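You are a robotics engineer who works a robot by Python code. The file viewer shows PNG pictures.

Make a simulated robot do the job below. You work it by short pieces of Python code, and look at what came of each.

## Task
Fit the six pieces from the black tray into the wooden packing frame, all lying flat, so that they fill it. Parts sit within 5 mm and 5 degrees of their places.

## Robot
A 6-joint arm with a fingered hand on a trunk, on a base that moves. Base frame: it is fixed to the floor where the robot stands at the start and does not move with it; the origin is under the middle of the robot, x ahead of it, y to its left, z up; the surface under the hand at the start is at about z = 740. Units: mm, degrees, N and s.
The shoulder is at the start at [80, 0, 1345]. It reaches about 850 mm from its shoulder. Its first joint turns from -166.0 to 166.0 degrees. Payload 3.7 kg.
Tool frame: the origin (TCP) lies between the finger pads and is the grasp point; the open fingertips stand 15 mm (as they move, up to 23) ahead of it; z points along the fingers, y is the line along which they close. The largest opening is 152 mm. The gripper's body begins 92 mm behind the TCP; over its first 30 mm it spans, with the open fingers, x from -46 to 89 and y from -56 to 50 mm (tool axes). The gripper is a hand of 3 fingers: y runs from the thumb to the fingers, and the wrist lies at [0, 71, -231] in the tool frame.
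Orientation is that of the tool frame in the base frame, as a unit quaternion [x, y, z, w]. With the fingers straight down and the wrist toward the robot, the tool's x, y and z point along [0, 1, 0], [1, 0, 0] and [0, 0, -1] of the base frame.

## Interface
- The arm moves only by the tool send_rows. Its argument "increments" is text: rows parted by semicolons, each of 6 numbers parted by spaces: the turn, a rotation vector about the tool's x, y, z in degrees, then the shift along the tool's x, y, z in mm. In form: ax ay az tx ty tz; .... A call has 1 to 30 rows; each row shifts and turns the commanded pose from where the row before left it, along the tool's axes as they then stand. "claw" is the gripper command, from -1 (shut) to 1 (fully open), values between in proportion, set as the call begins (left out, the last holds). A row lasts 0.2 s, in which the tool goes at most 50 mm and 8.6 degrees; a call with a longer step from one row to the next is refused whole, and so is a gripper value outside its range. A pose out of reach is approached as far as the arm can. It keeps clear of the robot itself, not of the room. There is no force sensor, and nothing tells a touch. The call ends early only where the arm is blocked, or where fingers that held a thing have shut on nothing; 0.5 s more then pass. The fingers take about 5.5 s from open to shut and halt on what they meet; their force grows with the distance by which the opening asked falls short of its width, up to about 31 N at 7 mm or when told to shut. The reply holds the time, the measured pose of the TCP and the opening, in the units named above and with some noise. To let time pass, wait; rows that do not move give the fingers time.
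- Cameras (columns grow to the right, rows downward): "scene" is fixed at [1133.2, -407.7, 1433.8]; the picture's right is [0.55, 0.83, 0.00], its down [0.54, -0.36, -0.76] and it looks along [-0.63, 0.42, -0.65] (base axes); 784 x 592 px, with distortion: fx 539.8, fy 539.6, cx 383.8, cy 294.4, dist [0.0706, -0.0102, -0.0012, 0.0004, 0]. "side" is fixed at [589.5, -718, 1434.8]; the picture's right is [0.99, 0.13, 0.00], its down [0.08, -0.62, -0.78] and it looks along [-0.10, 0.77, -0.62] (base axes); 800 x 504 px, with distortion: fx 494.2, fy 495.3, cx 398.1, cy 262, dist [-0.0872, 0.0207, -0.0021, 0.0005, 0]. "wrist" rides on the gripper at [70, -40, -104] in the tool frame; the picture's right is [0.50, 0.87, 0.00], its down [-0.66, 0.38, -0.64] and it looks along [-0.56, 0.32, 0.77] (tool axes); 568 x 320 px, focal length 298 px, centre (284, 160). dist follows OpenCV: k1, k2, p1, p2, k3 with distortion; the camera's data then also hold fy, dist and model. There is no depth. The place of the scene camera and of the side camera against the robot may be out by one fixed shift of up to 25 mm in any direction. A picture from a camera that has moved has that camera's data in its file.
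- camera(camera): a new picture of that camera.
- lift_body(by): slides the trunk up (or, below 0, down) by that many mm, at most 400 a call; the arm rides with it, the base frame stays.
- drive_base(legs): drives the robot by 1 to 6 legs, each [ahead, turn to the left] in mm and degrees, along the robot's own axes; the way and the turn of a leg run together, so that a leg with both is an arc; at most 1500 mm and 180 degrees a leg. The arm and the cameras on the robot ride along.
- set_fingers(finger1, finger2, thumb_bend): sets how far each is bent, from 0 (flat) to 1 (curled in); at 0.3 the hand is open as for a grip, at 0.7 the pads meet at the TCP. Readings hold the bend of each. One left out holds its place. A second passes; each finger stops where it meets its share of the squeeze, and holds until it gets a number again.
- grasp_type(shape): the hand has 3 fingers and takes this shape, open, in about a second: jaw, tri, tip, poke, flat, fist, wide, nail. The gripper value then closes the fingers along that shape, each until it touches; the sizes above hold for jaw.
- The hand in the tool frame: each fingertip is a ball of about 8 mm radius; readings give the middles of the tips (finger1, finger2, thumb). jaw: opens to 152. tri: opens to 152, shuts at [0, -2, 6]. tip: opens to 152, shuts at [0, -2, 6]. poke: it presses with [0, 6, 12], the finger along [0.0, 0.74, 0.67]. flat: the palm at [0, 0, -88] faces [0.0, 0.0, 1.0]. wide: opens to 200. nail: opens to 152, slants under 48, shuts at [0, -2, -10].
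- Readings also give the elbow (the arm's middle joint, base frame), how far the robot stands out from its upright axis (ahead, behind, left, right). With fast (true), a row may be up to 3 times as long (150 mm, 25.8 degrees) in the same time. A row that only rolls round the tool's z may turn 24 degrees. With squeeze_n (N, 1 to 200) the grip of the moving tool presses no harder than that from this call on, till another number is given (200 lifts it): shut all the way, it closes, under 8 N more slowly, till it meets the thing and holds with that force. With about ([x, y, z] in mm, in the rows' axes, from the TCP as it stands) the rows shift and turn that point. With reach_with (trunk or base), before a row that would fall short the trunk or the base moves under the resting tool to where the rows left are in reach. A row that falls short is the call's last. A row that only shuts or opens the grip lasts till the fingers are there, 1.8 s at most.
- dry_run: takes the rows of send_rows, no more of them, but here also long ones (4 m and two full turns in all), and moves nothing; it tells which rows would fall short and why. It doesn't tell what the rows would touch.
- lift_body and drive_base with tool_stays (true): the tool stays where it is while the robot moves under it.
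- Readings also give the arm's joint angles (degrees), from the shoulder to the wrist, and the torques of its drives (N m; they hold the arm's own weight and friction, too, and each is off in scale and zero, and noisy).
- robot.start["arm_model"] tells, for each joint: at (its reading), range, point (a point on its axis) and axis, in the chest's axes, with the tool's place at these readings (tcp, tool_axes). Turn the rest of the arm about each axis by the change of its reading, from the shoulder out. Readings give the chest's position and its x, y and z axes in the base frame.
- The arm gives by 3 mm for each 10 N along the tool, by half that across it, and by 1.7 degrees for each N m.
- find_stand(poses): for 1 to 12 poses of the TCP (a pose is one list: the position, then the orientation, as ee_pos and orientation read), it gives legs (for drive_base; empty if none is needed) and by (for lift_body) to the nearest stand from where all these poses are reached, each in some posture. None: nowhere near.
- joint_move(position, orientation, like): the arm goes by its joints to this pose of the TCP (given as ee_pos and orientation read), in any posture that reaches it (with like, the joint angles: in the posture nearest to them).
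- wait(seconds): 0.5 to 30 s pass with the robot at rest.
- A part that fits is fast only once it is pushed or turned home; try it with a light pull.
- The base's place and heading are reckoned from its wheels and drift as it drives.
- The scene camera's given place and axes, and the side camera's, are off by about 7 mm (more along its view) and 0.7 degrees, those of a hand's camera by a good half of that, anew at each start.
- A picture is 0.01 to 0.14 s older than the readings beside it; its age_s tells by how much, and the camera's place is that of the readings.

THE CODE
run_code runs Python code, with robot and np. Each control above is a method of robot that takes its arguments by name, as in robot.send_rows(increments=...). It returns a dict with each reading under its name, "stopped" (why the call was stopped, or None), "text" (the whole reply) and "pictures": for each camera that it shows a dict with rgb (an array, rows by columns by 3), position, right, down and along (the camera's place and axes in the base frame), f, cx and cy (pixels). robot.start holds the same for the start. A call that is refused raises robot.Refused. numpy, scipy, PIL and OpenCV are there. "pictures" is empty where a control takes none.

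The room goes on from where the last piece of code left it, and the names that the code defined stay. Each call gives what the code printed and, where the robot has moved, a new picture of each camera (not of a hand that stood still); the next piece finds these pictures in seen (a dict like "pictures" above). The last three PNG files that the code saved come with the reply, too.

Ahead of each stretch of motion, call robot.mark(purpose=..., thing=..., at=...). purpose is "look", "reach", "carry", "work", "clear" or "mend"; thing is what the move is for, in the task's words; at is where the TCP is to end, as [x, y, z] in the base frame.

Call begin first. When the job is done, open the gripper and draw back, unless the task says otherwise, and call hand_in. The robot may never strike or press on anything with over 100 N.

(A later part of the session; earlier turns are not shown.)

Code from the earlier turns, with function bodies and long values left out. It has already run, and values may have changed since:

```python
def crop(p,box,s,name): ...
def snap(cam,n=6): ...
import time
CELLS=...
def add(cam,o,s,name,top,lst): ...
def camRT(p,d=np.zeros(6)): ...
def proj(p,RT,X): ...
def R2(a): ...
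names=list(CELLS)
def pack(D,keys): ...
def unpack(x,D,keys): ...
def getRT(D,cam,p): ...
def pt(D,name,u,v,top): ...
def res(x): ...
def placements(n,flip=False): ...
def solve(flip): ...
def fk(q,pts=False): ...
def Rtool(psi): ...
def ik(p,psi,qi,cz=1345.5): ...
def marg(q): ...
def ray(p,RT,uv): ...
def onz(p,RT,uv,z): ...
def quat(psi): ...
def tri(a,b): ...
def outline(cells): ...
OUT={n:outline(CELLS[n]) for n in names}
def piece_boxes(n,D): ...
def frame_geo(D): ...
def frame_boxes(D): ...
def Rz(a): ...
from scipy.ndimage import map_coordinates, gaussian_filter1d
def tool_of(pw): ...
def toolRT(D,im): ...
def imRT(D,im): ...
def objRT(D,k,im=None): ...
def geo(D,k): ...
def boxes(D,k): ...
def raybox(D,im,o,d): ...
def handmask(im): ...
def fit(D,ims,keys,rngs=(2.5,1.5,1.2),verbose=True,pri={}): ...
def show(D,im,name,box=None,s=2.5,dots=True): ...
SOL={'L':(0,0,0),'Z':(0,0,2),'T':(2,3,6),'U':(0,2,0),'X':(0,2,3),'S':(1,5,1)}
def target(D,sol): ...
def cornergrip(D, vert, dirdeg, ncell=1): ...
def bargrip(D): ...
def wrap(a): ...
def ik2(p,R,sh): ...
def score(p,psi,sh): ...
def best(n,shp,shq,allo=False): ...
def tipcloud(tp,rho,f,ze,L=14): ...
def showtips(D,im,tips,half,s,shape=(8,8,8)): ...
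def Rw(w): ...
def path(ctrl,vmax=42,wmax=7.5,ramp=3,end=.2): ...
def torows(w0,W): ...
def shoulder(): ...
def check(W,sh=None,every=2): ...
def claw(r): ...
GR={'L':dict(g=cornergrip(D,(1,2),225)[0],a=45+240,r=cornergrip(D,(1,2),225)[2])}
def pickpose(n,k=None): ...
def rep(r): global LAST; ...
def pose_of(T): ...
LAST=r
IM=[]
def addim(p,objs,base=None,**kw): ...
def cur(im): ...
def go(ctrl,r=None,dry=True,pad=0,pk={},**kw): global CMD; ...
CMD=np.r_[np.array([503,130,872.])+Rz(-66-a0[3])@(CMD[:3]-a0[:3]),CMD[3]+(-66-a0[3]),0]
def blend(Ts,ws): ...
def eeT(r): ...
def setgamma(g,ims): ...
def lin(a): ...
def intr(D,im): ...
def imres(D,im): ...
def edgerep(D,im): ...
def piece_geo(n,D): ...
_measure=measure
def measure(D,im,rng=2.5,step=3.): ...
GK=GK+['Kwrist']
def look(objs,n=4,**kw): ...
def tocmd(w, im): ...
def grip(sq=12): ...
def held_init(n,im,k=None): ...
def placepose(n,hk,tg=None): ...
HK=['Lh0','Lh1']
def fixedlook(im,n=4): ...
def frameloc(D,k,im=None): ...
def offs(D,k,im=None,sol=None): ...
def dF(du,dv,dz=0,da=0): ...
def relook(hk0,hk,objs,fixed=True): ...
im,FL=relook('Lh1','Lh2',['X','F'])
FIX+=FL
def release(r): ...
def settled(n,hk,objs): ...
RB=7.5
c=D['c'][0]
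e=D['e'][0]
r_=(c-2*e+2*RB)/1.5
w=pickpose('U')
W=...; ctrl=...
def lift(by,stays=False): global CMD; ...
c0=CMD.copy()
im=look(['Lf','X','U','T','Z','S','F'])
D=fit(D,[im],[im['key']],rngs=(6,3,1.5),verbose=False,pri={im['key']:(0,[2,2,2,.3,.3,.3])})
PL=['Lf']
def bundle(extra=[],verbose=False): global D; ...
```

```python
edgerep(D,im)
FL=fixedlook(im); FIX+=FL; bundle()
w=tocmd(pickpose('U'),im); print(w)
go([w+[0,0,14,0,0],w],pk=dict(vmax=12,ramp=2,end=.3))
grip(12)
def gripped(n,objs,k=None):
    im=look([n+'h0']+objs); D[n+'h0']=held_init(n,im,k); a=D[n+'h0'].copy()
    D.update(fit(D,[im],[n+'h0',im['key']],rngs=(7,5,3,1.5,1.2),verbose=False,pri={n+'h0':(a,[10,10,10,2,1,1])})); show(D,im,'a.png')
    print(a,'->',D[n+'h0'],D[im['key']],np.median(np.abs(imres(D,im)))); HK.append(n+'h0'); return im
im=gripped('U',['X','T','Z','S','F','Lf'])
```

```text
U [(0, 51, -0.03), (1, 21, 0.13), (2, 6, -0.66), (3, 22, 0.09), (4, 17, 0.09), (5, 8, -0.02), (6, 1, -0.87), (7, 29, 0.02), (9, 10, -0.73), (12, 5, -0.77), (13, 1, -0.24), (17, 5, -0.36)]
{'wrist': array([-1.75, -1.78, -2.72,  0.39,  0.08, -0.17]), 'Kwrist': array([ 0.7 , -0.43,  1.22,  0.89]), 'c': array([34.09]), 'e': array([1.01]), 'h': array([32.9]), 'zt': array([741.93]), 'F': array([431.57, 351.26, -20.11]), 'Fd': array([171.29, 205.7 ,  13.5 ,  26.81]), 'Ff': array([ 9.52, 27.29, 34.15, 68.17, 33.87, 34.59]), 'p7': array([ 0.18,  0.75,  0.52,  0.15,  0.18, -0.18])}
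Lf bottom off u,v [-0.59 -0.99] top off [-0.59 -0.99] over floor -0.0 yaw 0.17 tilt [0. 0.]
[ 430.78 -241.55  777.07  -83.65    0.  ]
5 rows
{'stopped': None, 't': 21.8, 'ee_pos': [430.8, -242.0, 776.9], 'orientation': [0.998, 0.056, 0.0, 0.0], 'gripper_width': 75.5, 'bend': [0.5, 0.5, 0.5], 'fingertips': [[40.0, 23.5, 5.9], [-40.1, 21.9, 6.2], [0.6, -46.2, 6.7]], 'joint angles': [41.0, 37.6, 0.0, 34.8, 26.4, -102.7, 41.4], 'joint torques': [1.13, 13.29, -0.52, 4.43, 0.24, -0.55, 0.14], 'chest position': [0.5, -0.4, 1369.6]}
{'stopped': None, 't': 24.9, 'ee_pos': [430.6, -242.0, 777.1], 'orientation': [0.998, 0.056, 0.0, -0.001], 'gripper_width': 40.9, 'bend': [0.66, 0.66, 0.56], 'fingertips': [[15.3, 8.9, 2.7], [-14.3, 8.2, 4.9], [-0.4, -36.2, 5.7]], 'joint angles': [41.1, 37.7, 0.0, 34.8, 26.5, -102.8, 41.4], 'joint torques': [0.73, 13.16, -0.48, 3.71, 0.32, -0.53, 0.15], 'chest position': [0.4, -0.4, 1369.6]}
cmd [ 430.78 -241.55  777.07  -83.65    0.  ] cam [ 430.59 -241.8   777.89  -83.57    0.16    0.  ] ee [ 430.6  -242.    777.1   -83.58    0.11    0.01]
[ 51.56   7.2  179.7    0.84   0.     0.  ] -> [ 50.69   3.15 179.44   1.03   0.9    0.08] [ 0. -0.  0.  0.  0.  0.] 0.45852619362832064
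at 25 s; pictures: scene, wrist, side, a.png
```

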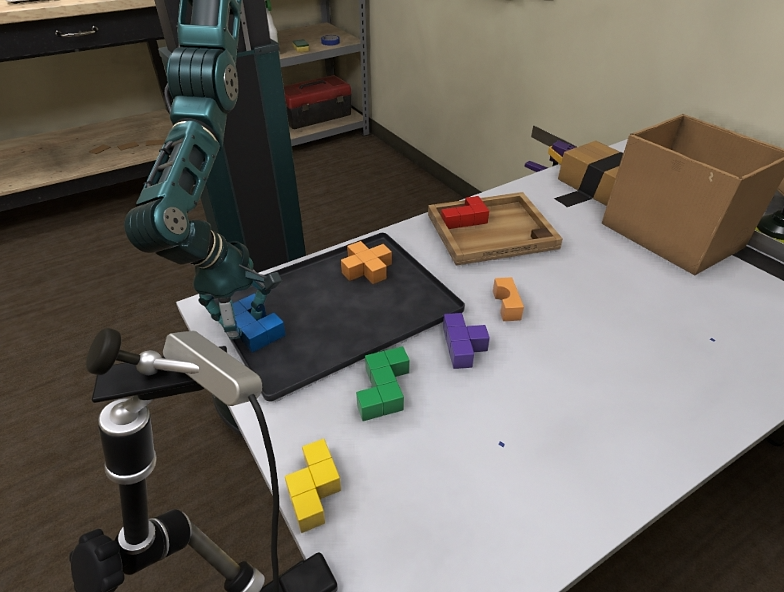

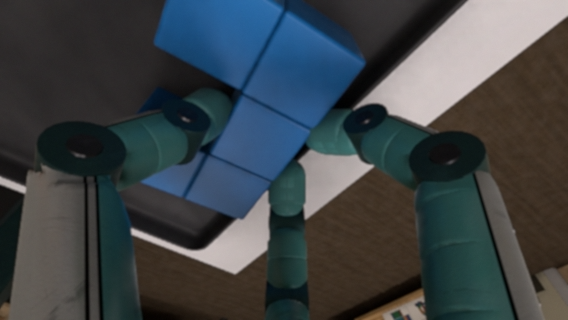

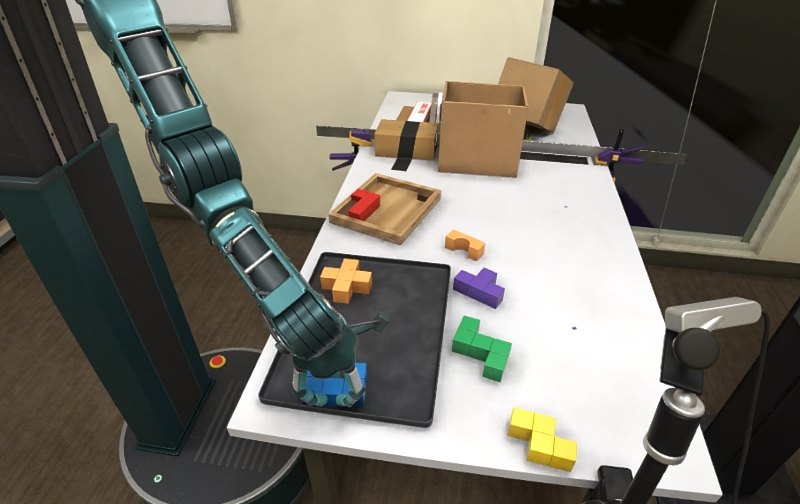

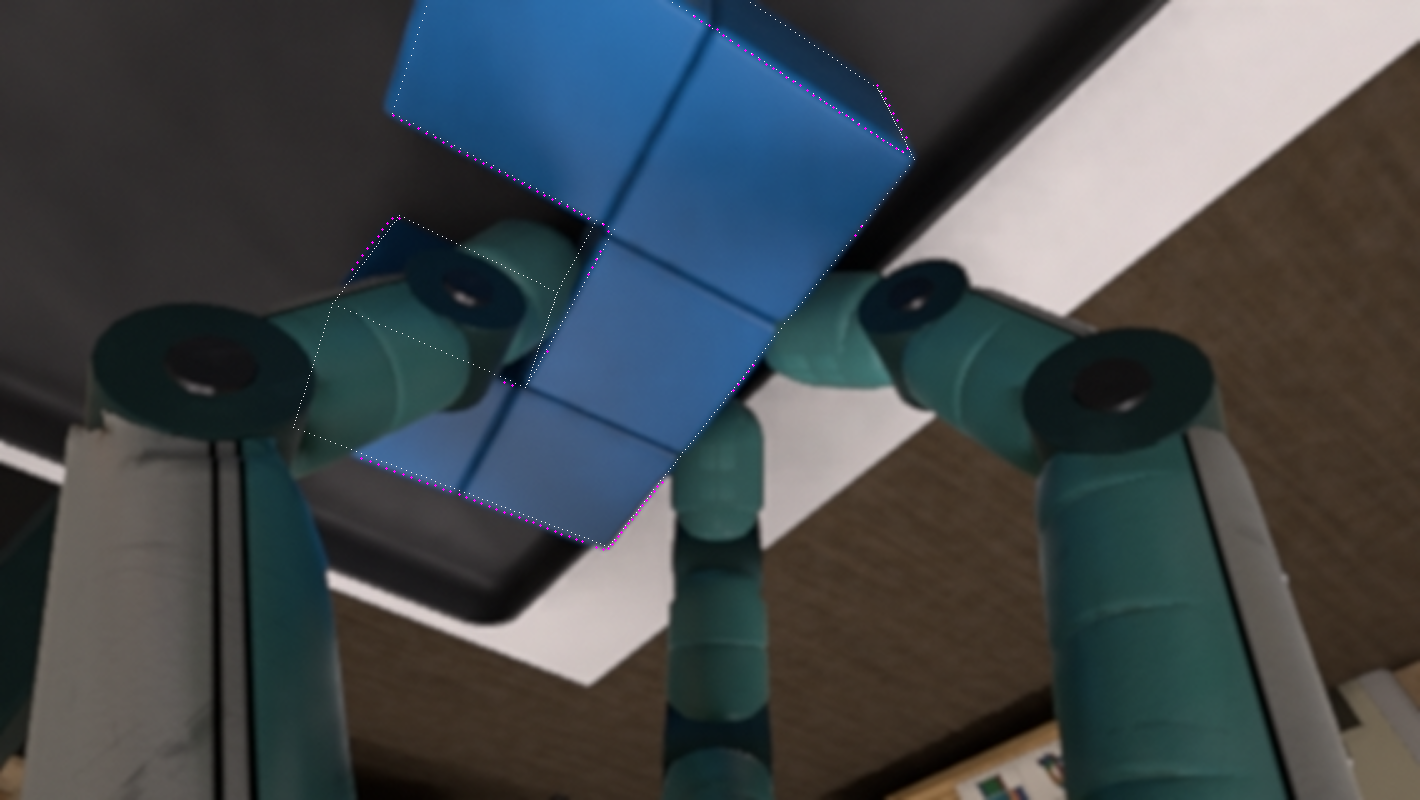

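```python
def grooves(n):
    cs=set(CELLS[n]); G=[]
    for u,v in sorted(cs):
        if (u+1,v) in cs: G.append([[u+1,v+.12],[u+1,v+.88]])
        if (u,v+1) in cs: G.append([[u+.12,v+1],[u+.88,v+1]])
    return np.array(G)
GRV={n:grooves(n) for n in names}
def piece_geo(n,D):
    c,e,h=D['c'][0],D['e'][0],D['h'][0]
    V=OUT[n][0]*c+OUT[n][1]*e; m=len(V); Vn=np.roll(V,-1,0); G=GRV[n]
    E=np.zeros((3*m+len(G),2,3))
    E[:m,0,:2]=V;E[:m,1,:2]=Vn; E[m:2*m]=E[:m]; E[m:2*m,:,2]=-h
    E[2*m:3*m,0,:2]=V;E[2*m:3*m,1,:2]=V;E[2*m:3*m,1,2]=-h; E[3*m:,:,:2]=G*c
    return E
def measure(D,im,rng=2.5,step=3.):
    _measure(D,im,rng,step)
    for m in im['M']:
        if m['k'][0]!='F':
            n=len(OUT[m['k'][0]][0]); m['sig']=m['sig']*np.where(m['ei']//n==1,2.,np.where(m['ei']//n==2,1.4,1.))
    if im['cam']!='wrist': return
    p=intr(D,im); RT=imRT(D,im); Y=np.log(im['p']['lin'].sum(2)+.01); H,W=Y.shape; mask=handmask(im)
    for k in im['objs']:
        if k[0]=='F' or k in im.get('skip',()): continue
        E=geo(D,k); R,t=objRT(D,k,im); Ew=E@R.T+t; n0=3*len(OUT[k[0]][0]); ei=[];ss=[]
        for i in range(n0,len(E)):
            y=(Ew[i]-RT[1])@RT[0]
            if y[:,2].min()<30 or y[:,2].max()>260: continue
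            n=int(min(60,np.linalg.norm(np.diff(y[:,:2]/y[:,2:],axis=0))*p['f']/step)); ei+=[i]*n; ss+=list((np.arange(n)+.5)/max(n,1))
        if not ei: continue
        ei=np.array(ei); ss=np.array(ss); X=Ew[ei,0]+ss[:,None]*(Ew[ei,1]-Ew[ei,0])
        uv=proj(p,RT,X); tg=proj(p,RT,X+.002*(Ew[ei,1]-Ew[ei,0]))-uv; tg/=np.linalg.norm(tg,axis=1)[:,None]; nr=np.c_[-tg[:,1],tg[:,0]]
        ok=(uv[:,0]>5)&(uv[:,0]<W-6)&(uv[:,1]>5)&(uv[:,1]<H-6); ei,ss,X,uv,tg,nr=[a[ok] for a in(ei,ss,X,uv,tg,nr)]
        if not len(X): continue
        ok=mask[uv[:,1].round().astype(int),uv[:,0].round().astype(int)]==0
        dep=((X-RT[1])@RT[0])[:,2]; F={a:raybox(D,im,*ray(p,RT,uv+a*nr)) for a in(0,-3,3)}
        ok&=(F[0][0]>dep-2)&(F[0][1]==F[3][1])&(F[0][1]==F[-3][1]); ei,ss,X,uv,tg,nr=[a[ok] for a in(ei,ss,X,uv,tg,nr)]
        if not len(X): continue
        o=np.arange(-rng-4,rng+4.01,.25)
        Q=uv[:,None,None,:]+o[None,:,None,None]*nr[:,None,None,:]+np.array([-1,-.5,0,.5,1])[None,None,:,None]*tg[:,None,None,:]
        pr=map_coordinates(Y,[Q[...,1],Q[...,0]],order=1,mode='nearest').mean(2); pr-=pr.mean(1,keepdims=True)
        g=gaussian_filter1d(pr,4,axis=1,order=2,mode='nearest')*16
        gi=g[:,16:-16]; j=gi.argmax(1); ok=(j>0)&(j<gi.shape[1]-1); j=j+16; a=np.arange(len(j))
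        y0,y1,y2=g[a,j-1],g[a,j],g[a,j+1]; off=o[j]+.125*(y0-y2)/(y0-2*y1+y2-1e-12); ok&=y1>.02
        if ok.any(): im['M'].append(dict(k=k,ei=ei[ok],s=ss[ok],uv=(uv+off[:,None]*nr)[ok],n=nr[ok],sig=np.full(ok.sum(),.25)))
Dg=fit(D,[im],['Uh0'],rngs=(6,5,3,1.5,1.2)); edgerep(Dg,im); show(Dg,im,'a.png')
FL=fixedlook(im)
Dh=fit(Dg,[im]+FL,['Uh0',im['key']],rngs=(2,1.5,1.2)); edgerep(Dh,im)
show(Dh,FL[0],'b.png',(190,260,310,370),9); show(Dh,FL[1],'c.png',(275,330,395,425),9)
for i in (2,3,7): measure(D,IM[i],2); edgerep(D,IM[i])
```

```text
Uh0 [ 50.39   3.07 179.68   1.46   1.22   0.25] +- [0.03 0.03 0.02 0.05 0.06 0.03]
[('wrist', 247, 0.6)]
Uh0 [(0, 34, -0.04), (1, 31, 0.49), (2, 5, -0.93), (3, 28, 0.13), (4, 5, 0.61), (5, 2, 0.05), (7, 32, -0.02), (9, 16, -0.82), (13, 1, -0.09), (17, 7, -0.44), (22, 10, 0.8)]
Uh0 [(24, 18, 0.05), (25, 13, -0.12), (26, 21, -0.15), (27, 24, 0.01)]
Uh0 [ 50.4    3.08 179.68   1.44   1.22   0.24] +- [0.03 0.03 0.02 0.05 0.06 0.03]
p8 [-0.06  0.13  0.29  0.01  0.03 -0.  ] +- [0.24 0.18 0.27 0.11 0.12 0.11]
[('wrist', 246, 0.6), ('scene', 560, 0.5), ('side', 432, 0.48)]
Uh0 [(0, 34, -0.04), (1, 31, 0.46), (2, 4, -0.91), (3, 28, 0.13), (4, 5, 0.6), (5, 2, 0.05), (7, 32, -0.02), (9, 16, -0.86), (13, 1, -0.1), (17, 7, -0.47), (22, 10, 0.83)]
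Uh0 [(24, 18, 0.04), (25, 13, -0.12), (26, 21, -0.15), (27, 24, 0.02)]
X [(1, 2, 0.62), (2, 3, -0.85), (4, 2, -0.18), (5, 16, -0.07), (6, 11, -0.08), (15, 1, -1.41), (16, 1, -1.1), (17, 15, 0.65), (19, 6, 0.4), (29, 9, -0.8), (30, 9, 0.08)]
L [(0, 16, 0.27), (1, 30, 0.13), (2, 14, 0.07), (3, 46, 0.15), (4, 34, 0.1), (5, 16, 0.11), (9, 30, -0.67), (10, 16, -0.63), (15, 6, -0.36), (16, 1, 1.7), (17, 4, 0.68)]
U [(0, 17, -0.08), (1, 11, -0.04), (2, 9, 0.24), (3, 5, -0.32), (4, 7, -0.11), (5, 3, -0.4), (9, 13, -0.02), (10, 8, -0.06), (17, 7, 0.13), (19, 6, -0.02), (21, 1, 1.36)]
Z [(0, 6, 0.2), (7, 18, 0.15), (15, 14, -0.86), (16, 9, 0.17)]
X [(36, 2, -0.07), (37, 1, -0.96), (38, 8, 0.4)]
L [(18, 15, -0.04), (19, 14, -0.19), (20, 15, -0.21)]
Z [(25, 7, -0.55)]
Lh0 [(0, 10, 0.55), (1, 25, -0.06), (2, 15, 0.02), (3, 48, 0.03), (4, 36, 0.12), (5, 17, -0.05), (9, 23, -0.53), (15, 10, -0.19), (16, 2, 1.5), (17, 2, 1.31)]
X [(4, 2, -0.27), (5, 15, -0.07), (17, 17, 0.74), (27, 1, 0.18), (29, 2, -0.51), (30, 10, 0.19)]
U [(1, 4, -0.01), (2, 7, 0.06), (9, 12, -0.29), (10, 8, -0.27), (13, 1, -1.02), (17, 5, -0.12), (19, 6, 0.03)]
Z [(15, 20, -0.0), (16, 10, 0.04)]
Lh0 [(18, 16, -0.18), (19, 15, -0.04), (20, 17, 0.06)]
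U [(0, 51, -0.03), (1, 21, 0.12), (2, 8, -0.9), (3, 22, 0.1), (4, 16, 0.08), (5, 8, 0.01), (6, 1, -0.91), (7, 29, 0.02), (9, 10, -0.78), (12, 5, -0.75), (13, 1, -0.24), (17, 4, -0.41)]
U [(24, 15, 0.08), (25, 12, 0.1), (26, 17, -0.11), (27, 20, 0.16)]
at 25 s; pictures: a.png, b.png, c.png
```

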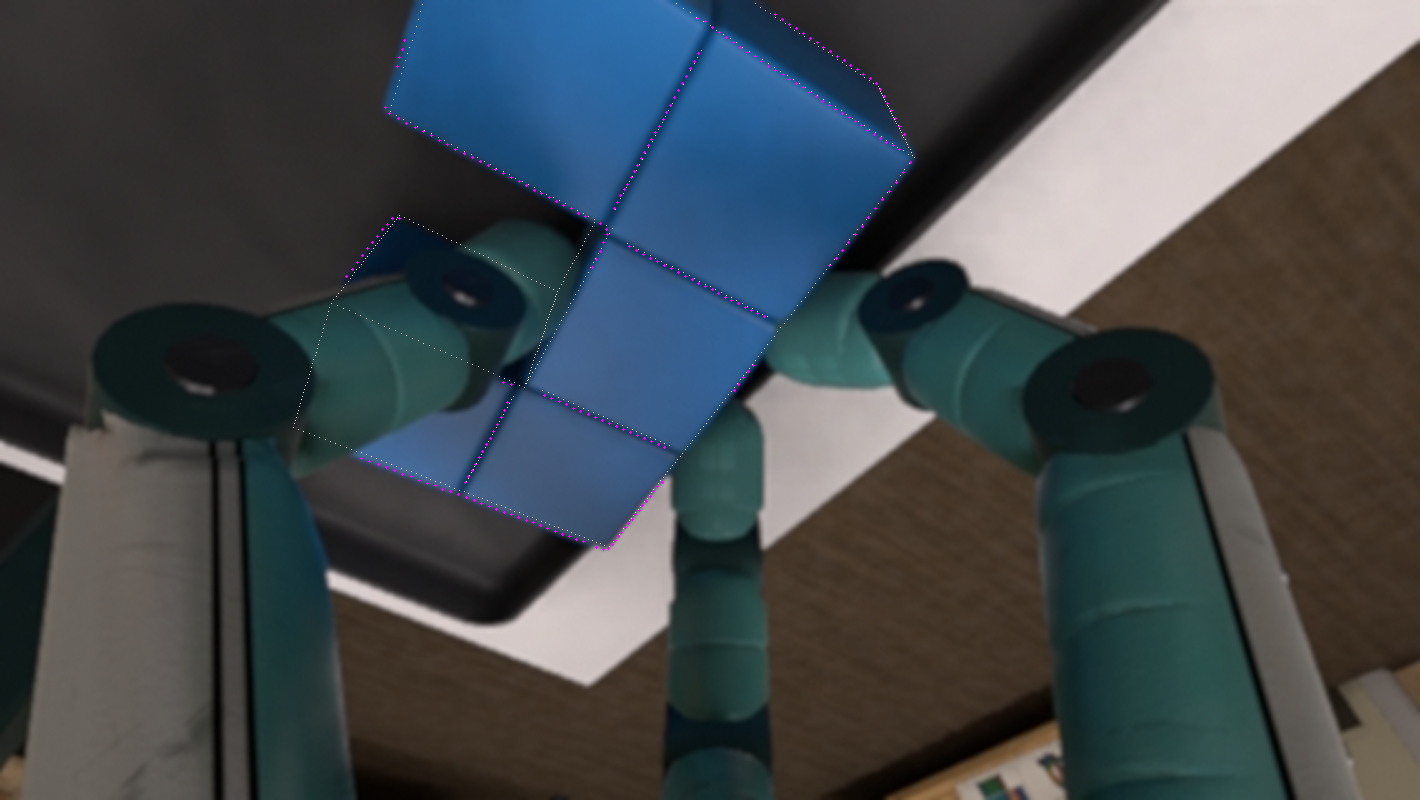

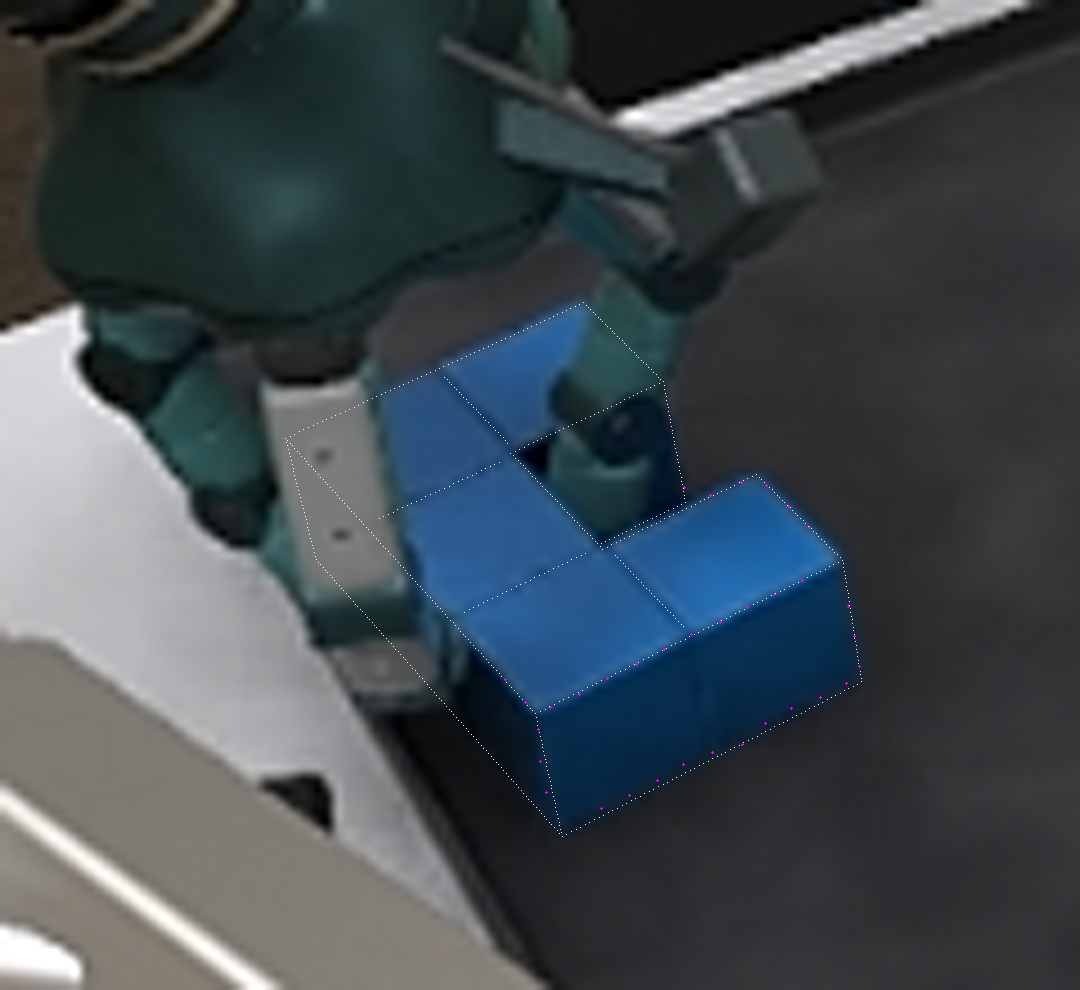

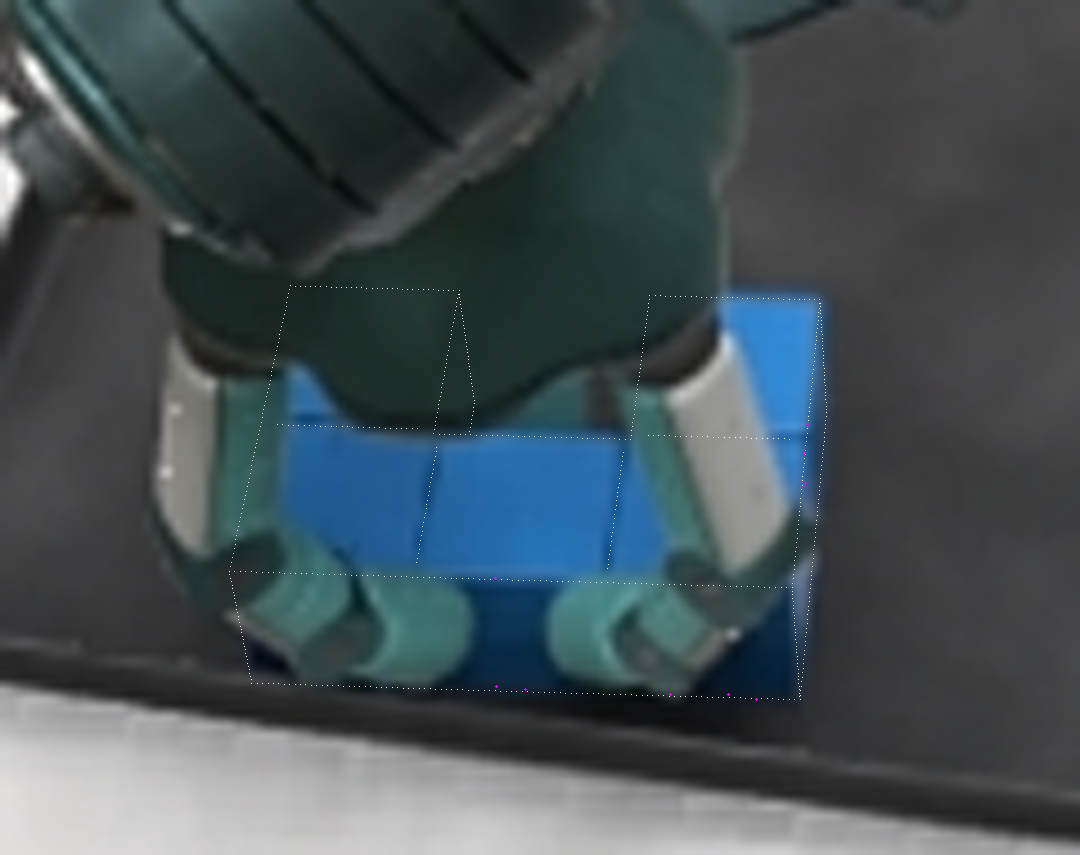

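```python
D=Dh
w=placepose('U','Uh0'); print(w)
robot.mark(purpose='carry',thing='blue U piece',at=[float(a) for a in w[:3]])
c0=CMD.copy()
go([c0+[0,0,30,0,0],c0+[3,55,52,-9,0],[450,20,836,-102,0],w+[-2,-45,54,2,0],w+[0,0,41,0,0]],pk=dict(vmax=36,ramp=4,end=.18))
im,FL=relook('Uh0','Uh1',['Lf','X','T','Z','S','F'])
show(D,FL[0],'b.png',(415,165,575,275),7); show(D,FL[1],'c.png',(315,160,455,255),8)
```

```text
[ 428.98  247.63  783.48 -109.78    0.  ]
19 rows
{'stopped': None, 't': 29.2, 'ee_pos': [427.1, 247.1, 825.6], 'orientation': [0.985, -0.17, 0.001, 0.001], 'gripper_width': 41.0, 'bend': [0.66, 0.66, 0.56], 'fingertips': [[16.3, 9.0, 3.2], [-14.3, 8.2, 4.9], [0.0, -35.6, 6.0]], 'joint angles': [-29.2, 12.3, 0.0, 87.8, 26.6, -70.1, 136.4], 'joint torques': [1.09, 9.86, -0.66, 5.84, 0.42, 0.5, 0.15], 'chest position': [0.5, -0.1, 1369.6]}
cmd [ 428.98  247.63  824.48 -109.78    0.  ] cam [ 428.57  245.72  824.36 -109.55   -0.07    0.16] ee [ 427.1   247.1   825.6  -109.58   -0.09    0.13]
Uh1 bottom off u,v [-0.63  0.1 ] top off [0.04 0.16] over floor 41.9 yaw 0.13 tilt [-1.15 -0.09]
Uh1 bottom off u,v [-0.6  -0.33] top off [-0.01 -0.26] over floor 41.2 yaw 0.05 tilt [-1.03 -0.11]
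Uh1 [ 49.43   3.01 179.61   1.9    0.3   -1.11] p9 [-0.45  0.06 -1.07  0.23 -0.08  0.  ] tool [ 427.88  247.    823.69 -109.66    0.2     0.08]
at 29 s; pictures: scene, wrist, side, a.png, b.png, c.png
```

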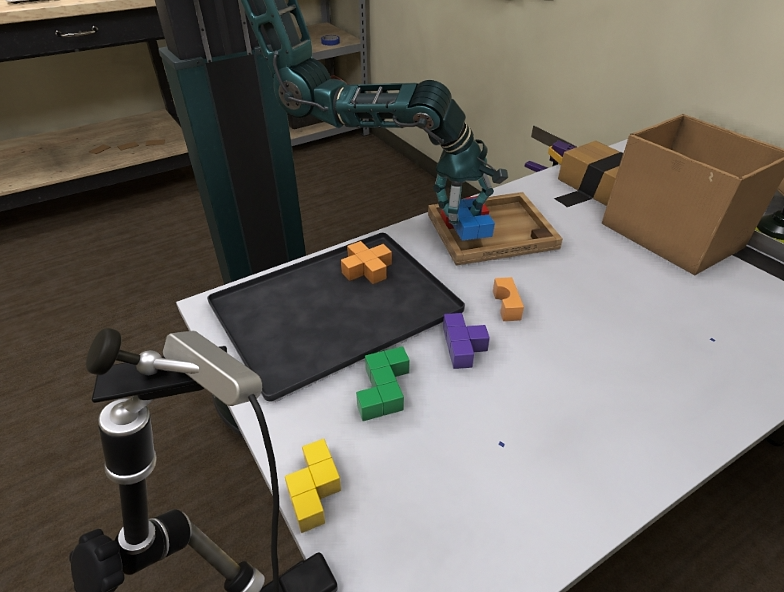

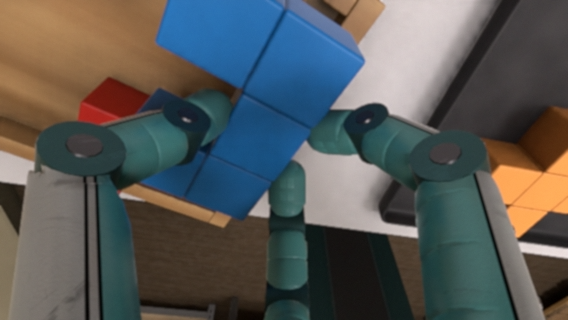

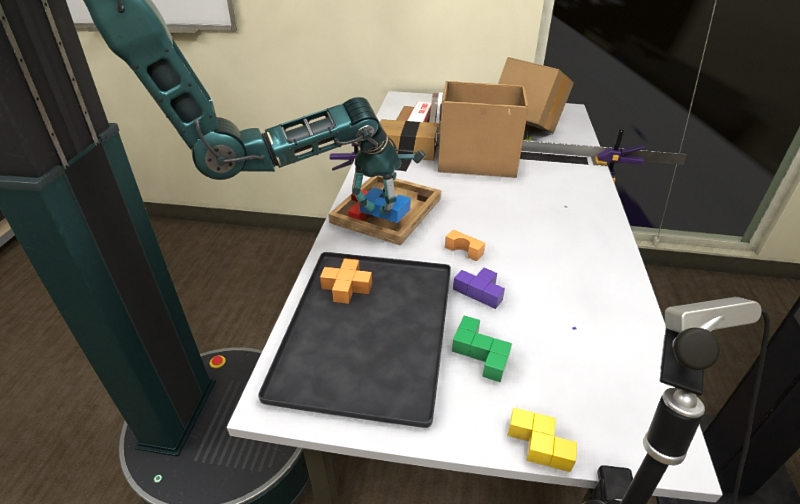

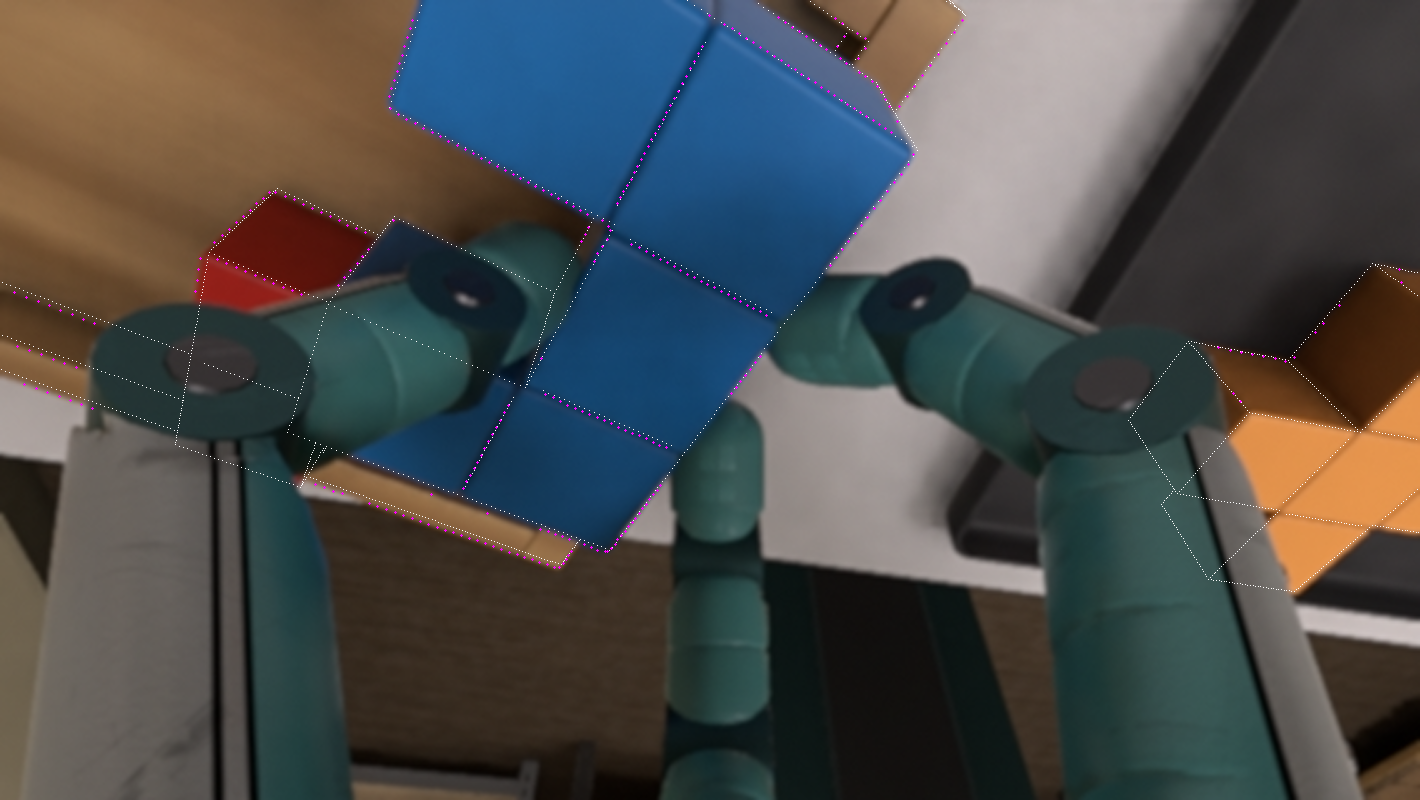

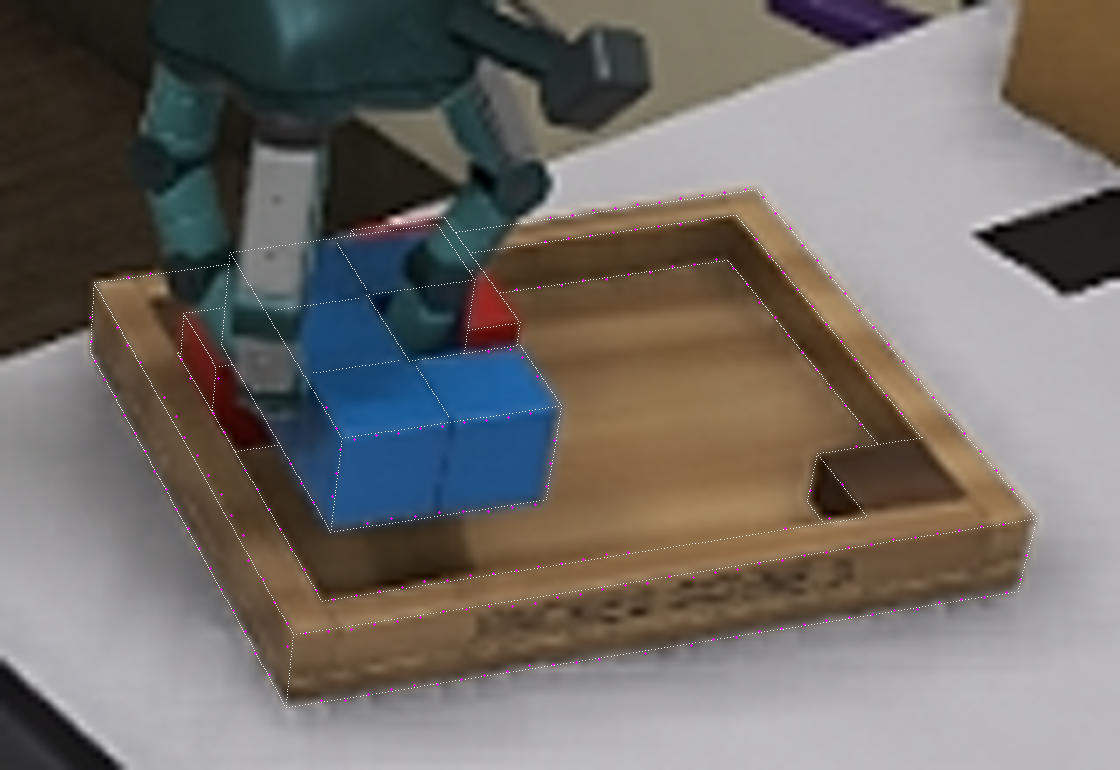

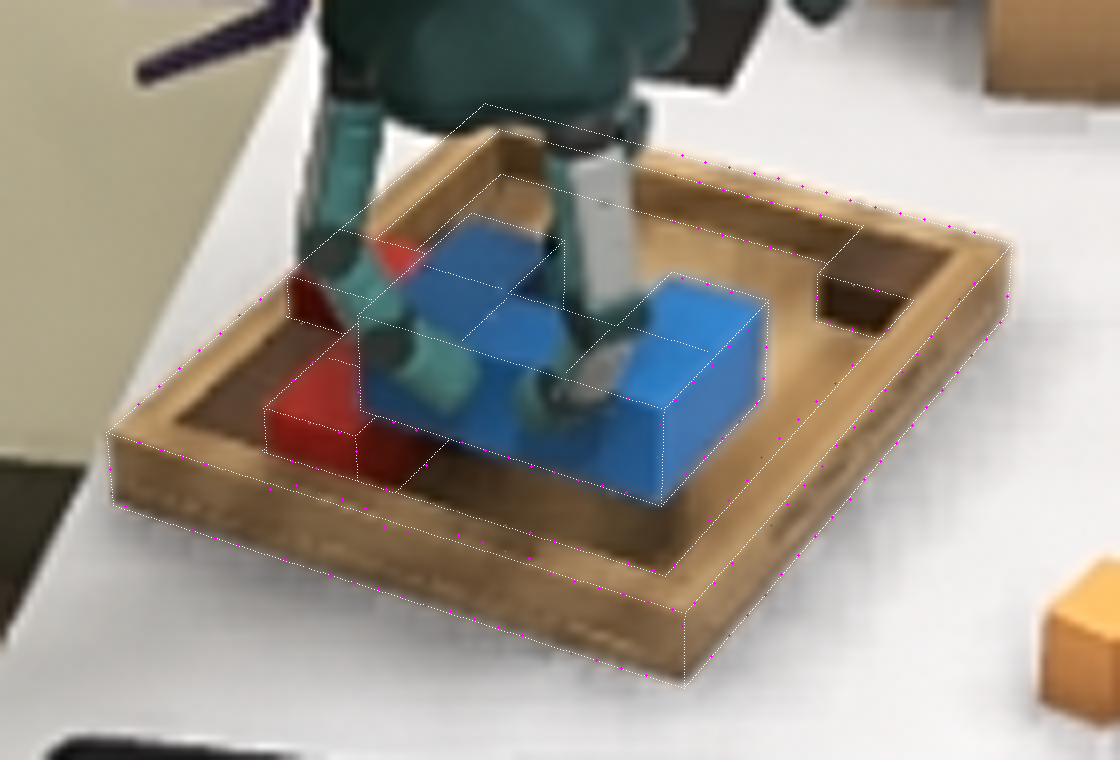

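```python
FIX+=FL; t=time.time(); bundle(); print(time.time()-t); offs(D,'Uh1',im)
R,t=frameloc(D,'Uh1',im); cm=(np.mean(CELLS['U'],0)+.5)*D['c'][0]; bot=R@np.r_[cm,-D['h'][0]]+t; off=bot[:2]-(np.array([-.5,-3])*D['c'][0]+cm)
assert np.abs(off-[-.6,-.2]).max()<.7
d=np.array([-.3,-.05])-off; hz=bot[2]-D['Ff'][0]; c0=CMD.copy()
go([c0+dF(*d,-2),c0+dF(*d,-8),c0+dF(*d,-hz-.3)],pk=dict(vmax=6,ramp=2,end=.4))
im,FL=relook('Uh1','Uh2',['Lf','X','T','Z','S','F'])
```

```text
{'wrist': array([-1.51, -1.73, -2.45,  0.38,  0.08, -0.2 ]), 'Kwrist': array([ 0.68, -0.04,  1.23,  0.67]), 'c': array([34.1]), 'e': array([1.03]), 'h': array([32.87]), 'zt': array([742.08]), 'F': array([431.59, 351.19, -20.1 ]), 'Fd': array([171.33, 205.69,  13.52,  26.79]), 'Ff': array([ 9.51, 27.26, 34.2 , 67.65, 33.89, 34.56]), 'p9': array([-0.3 ,  0.04, -0.99,  0.19, -0.05,  0.  ])}
Lf bottom off u,v [-0.57 -1.07] top off [-0.57 -1.07] over floor 0.0 yaw 0.13 tilt [0. 0.]
5.099205493927002
Uh1 bottom off u,v [-0.66 -0.44] top off [-0.09 -0.33] over floor 40.9 yaw 0.05 tilt [-0.98 -0.2 ]
9 rows
{'stopped': None, 't': 31.5, 'ee_pos': [429.4, 247.9, 784.6], 'orientation': [0.985, -0.17, 0.001, 0.0], 'gripper_width': 41.0, 'bend': [0.66, 0.66, 0.55], 'fingertips': [[16.1, 9.0, 3.3], [-15.0, 8.4, 4.4], [0.0, -35.6, 6.0]], 'joint angles': [-29.2, 12.8, 0.0, 78.5, 28.6, -62.1, 131.8], 'joint torques': [0.79, 9.5, -0.52, 6.0, 0.33, 0.28, 0.12], 'chest position': [0.4, -0.1, 1369.6]}
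cmd [ 429.45  247.87  783.23 -109.78    0.  ] cam [ 428.73  247.96  783.77 -109.6     0.09    0.14] ee [ 429.4   247.9   784.6  -109.58    0.02    0.11]
Uh2 bottom off u,v [-0.26  0.27] top off [-0.25  0.62] over floor 0.0 yaw 0.12 tilt [-0.02 -0.6 ]
Uh2 bottom off u,v [-0.42  0.18] top off [-0.34  0.55] over floor -0.2 yaw 0.09 tilt [-0.14 -0.64]
Uh2 [ 50.4    3.54 179.72   1.2    0.75  -0.12] p10 [-0.28 -0.07 -0.38  0.1   0.06 -0.05] tool [ 428.95  247.83  783.39 -109.73    0.11   -0.02]
at 32 s; pictures: scene, wrist, side, a.png
```

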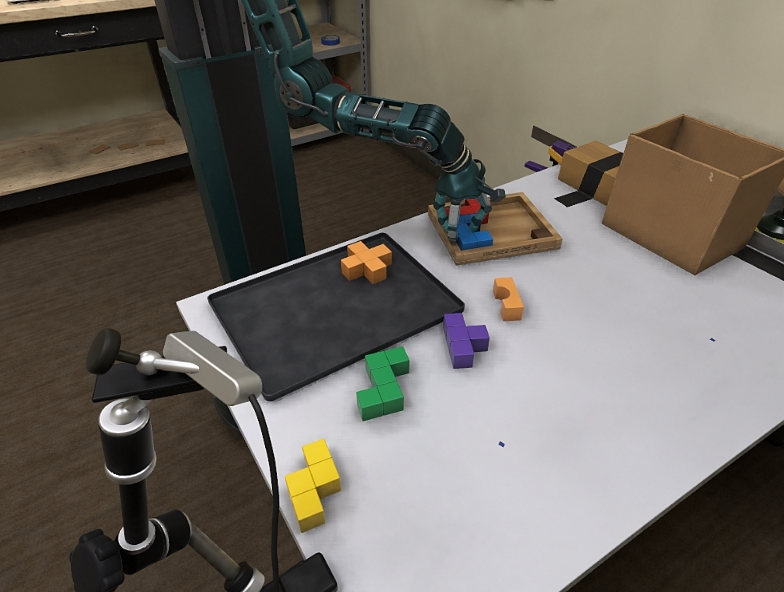

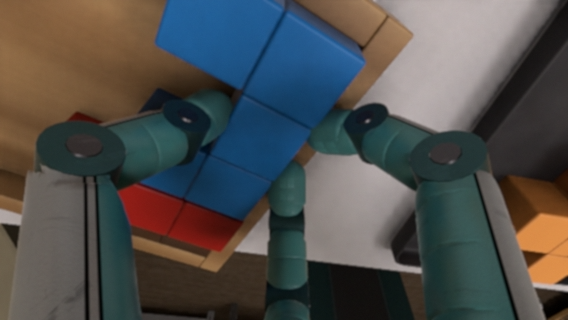

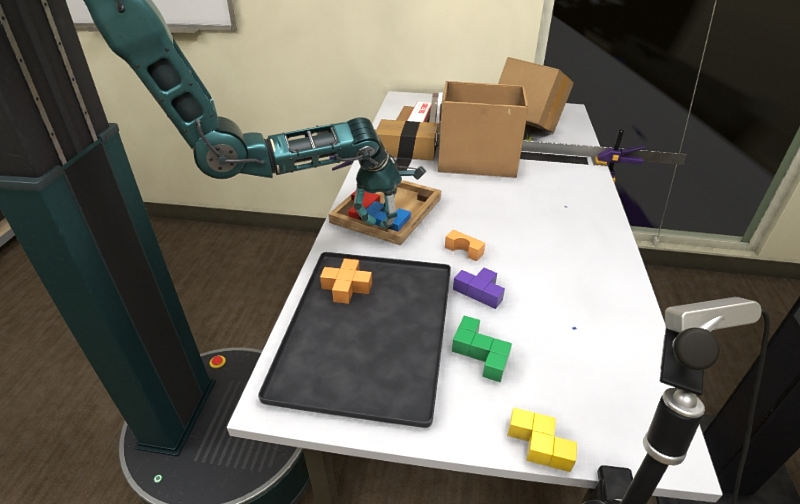

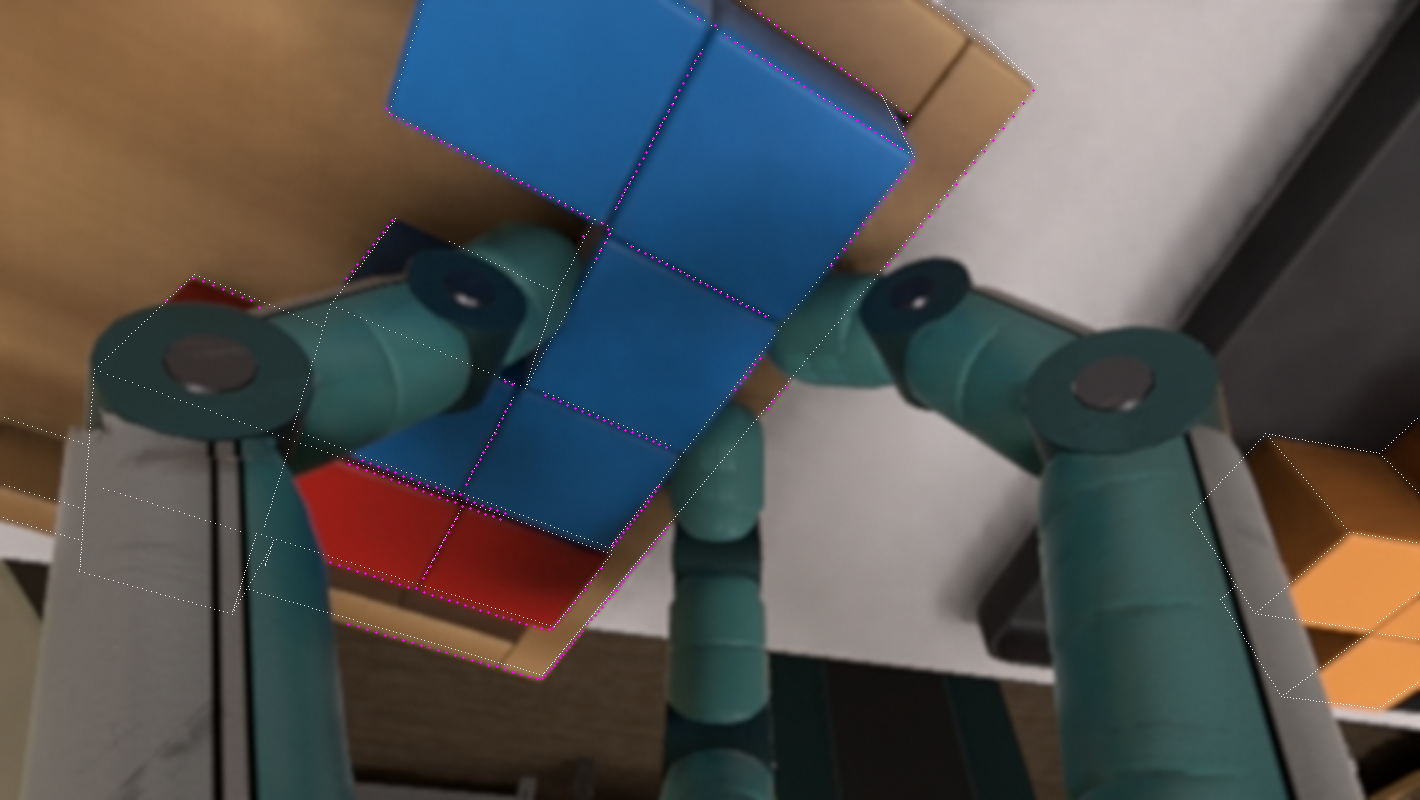

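```python
FIX+=FL
robot.mark(purpose='clear',thing='blue U piece',at=[float(a) for a in CMD[:3]+[0,0,40]])
def bend(r): return float(.3+(84-r)/190)
o=robot.set_fingers(finger1=bend(31),finger2=bend(31),thumb_bend=bend(44)); rep(o)
im=settled('U','Uh2',['Lf','X','T','Z','S','F']); PL.append('Uf')
c=D['c'][0]; e=D['e'][0]
GR['T']=dict(g=np.array([1.5*c,e-7.5+32.5]),a=-30)
def planplace(n,sol=None):
    G=GR[n]; tg=target(D,sol or SOL[n]); return np.r_[tg[:2]+R2(tg[2])@G['g'],D['zt'][0]+D['Ff'][0]+D['h'][0]-1,wrap(tg[2]+G['a']),0]
print(pickpose('T'),planplace('T'))
def qs(w,dz,sh): q,sl,el=ik2(w[:3]+[0,0,dz],Rw(w),np.array(sh,float)); return '%4.0f/%4.0f/%3.0f'%(q[5],q[6],sl)
for sxy in [(170,0),(185,0),(200,0),(180,25)]:
    for z in (1280,1295,1310,1325,1340):
        print(sxy,z,*[qs(w_,dz,(*sxy,z)) for w_ in(pickpose('T'),planplace('T')) for dz in(0,26,45)])
```

```text
{'stopped': None, 't': 32.8, 'ee_pos': [429.6, 247.8, 784.4], 'orientation': [0.985, -0.17, 0.001, 0.0], 'gripper_width': 52.1, 'bend': [0.57, 0.58, 0.51], 'fingertips': [[27.4, 15.9, 6.0], [-28.3, 16.0, 6.5], [0.2, -43.5, 5.1]], 'joint angles': [-29.2, 12.8, 0.0, 78.3, 28.6, -62.1, 131.8], 'joint torques': [0.01, 9.38, -0.79, 5.09, 0.18, 0.08, 0.3], 'chest position': [0.4, -0.2, 1369.6]}
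cmd [ 429.45  247.87  783.23 -109.78    0.  ] cam [ 428.98  247.96  783.5  -109.61    0.07    0.12] ee [ 429.6   247.8   784.4  -109.58    0.02    0.11]
Uf bottom off u,v [-0.3   1.92] top off [-0.3   1.92] over floor 0.0 yaw -0.37 tilt [0. 0.]
[ 429.45  247.89  783.62 -109.63    0.06    0.11] 0.6261164686843111
[667.85  72.04 774.95 -58.39   0.  ] [425.78 434.55 783.46 129.9    0.  ]
(170, 0) 1280 -100/  60/  6 -108/  65/ 17 -112/  68/ 25 -102/ -65/ 12 -108/ -70/ 23 -112/ -73/ 31
(170, 0) 1295  -92/  54/ -1 -104/  62/ 11 -109/  66/ 19  -98/ -62/  5 -105/ -67/ 17 -109/ -70/ 25
(170, 0) 1310  -91/  53/ -8  -99/  59/  4 -105/  63/ 13  -90/ -56/ -2 -101/ -64/ 10 -106/ -68/ 19
(170, 0) 1325  -90/  53/-16  -92/  54/ -3 -100/  60/  6  -89/ -56/ -9  -96/ -61/  4 -102/ -65/ 12
(170, 0) 1340  -89/  52/-24  -91/  53/-10  -92/  54/ -1  -88/ -55/-17  -89/ -56/ -4  -98/ -62/  5
(185, 0) 1280 -106/  64/ 19 -111/  68/ 31 -115/  71/ 39 -105/ -65/ 17 -110/ -70/ 29 -114/ -73/ 36
(185, 0) 1295 -102/  61/ 12 -108/  65/ 24 -112/  68/ 33 -101/ -63/ 10 -107/ -67/ 22 -111/ -70/ 30
(185, 0) 1310  -97/  57/  5 -105/  63/ 17 -109/  66/ 26  -96/ -59/  3 -104/ -65/ 16 -108/ -68/ 24
(185, 0) 1325  -89/  52/ -3 -101/  60/ 10 -106/  64/ 19  -89/ -54/ -4 -100/ -62/  9 -105/ -65/ 17
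(185, 0) 1340  -88/  52/-11  -95/  56/  3 -102/  61/ 12  -88/ -54/-12  -93/ -57/  1 -101/ -63/ 10
(200, 0) 1280 -109/  66/ 32 -114/  70/ 44 -117/  73/ 52 -107/ -65/ 22 -113/ -69/ 34 -116/ -72/ 41
(200, 0) 1295 -106/  64/ 25 -112/  68/ 38 -115/  71/ 46 -104/ -63/ 15 -110/ -67/ 27 -113/ -70/ 35
(200, 0) 1310 -103/  61/ 17 -109/  66/ 30 -112/  69/ 39  -99/ -60/  8 -106/ -65/ 20 -110/ -68/ 29
(200, 0) 1325  -98/  58/ 10 -105/  63/ 23 -109/  66/ 32  -92/ -54/  0 -103/ -62/ 13 -107/ -65/ 22
(200, 0) 1340  -91/  54/  1 -102/  61/ 15 -106/  64/ 25  -89/ -52/ -7  -98/ -59/  6 -104/ -63/ 15
(180, 25) 1280 -106/  60/ 15 -112/  65/ 26 -115/  67/ 34 -109/ -71/ 36 -114/ -74/ 48 -117/ -77/ 56
(180, 25) 1295 -102/  57/  8 -109/  62/ 20 -113/  65/ 28 -106/ -68/ 29 -111/ -72/ 41 -114/ -75/ 50
(180, 25) 1310  -93/  52/  0 -105/  59/ 13 -110/  63/ 21 -103/ -66/ 22 -108/ -70/ 34 -112/ -73/ 43
(180, 25) 1325  -91/  50/ -7 -100/  56/  6 -106/  60/ 15  -99/ -63/ 14 -105/ -68/ 27 -109/ -71/ 36
(180, 25) 1340  -90/  50/-15  -92/  51/ -2 -102/  57/  8  -94/ -59/  6 -102/ -65/ 20 -106/ -68/ 29
at 33 s; pictures: scene, wrist, side, b.png
```

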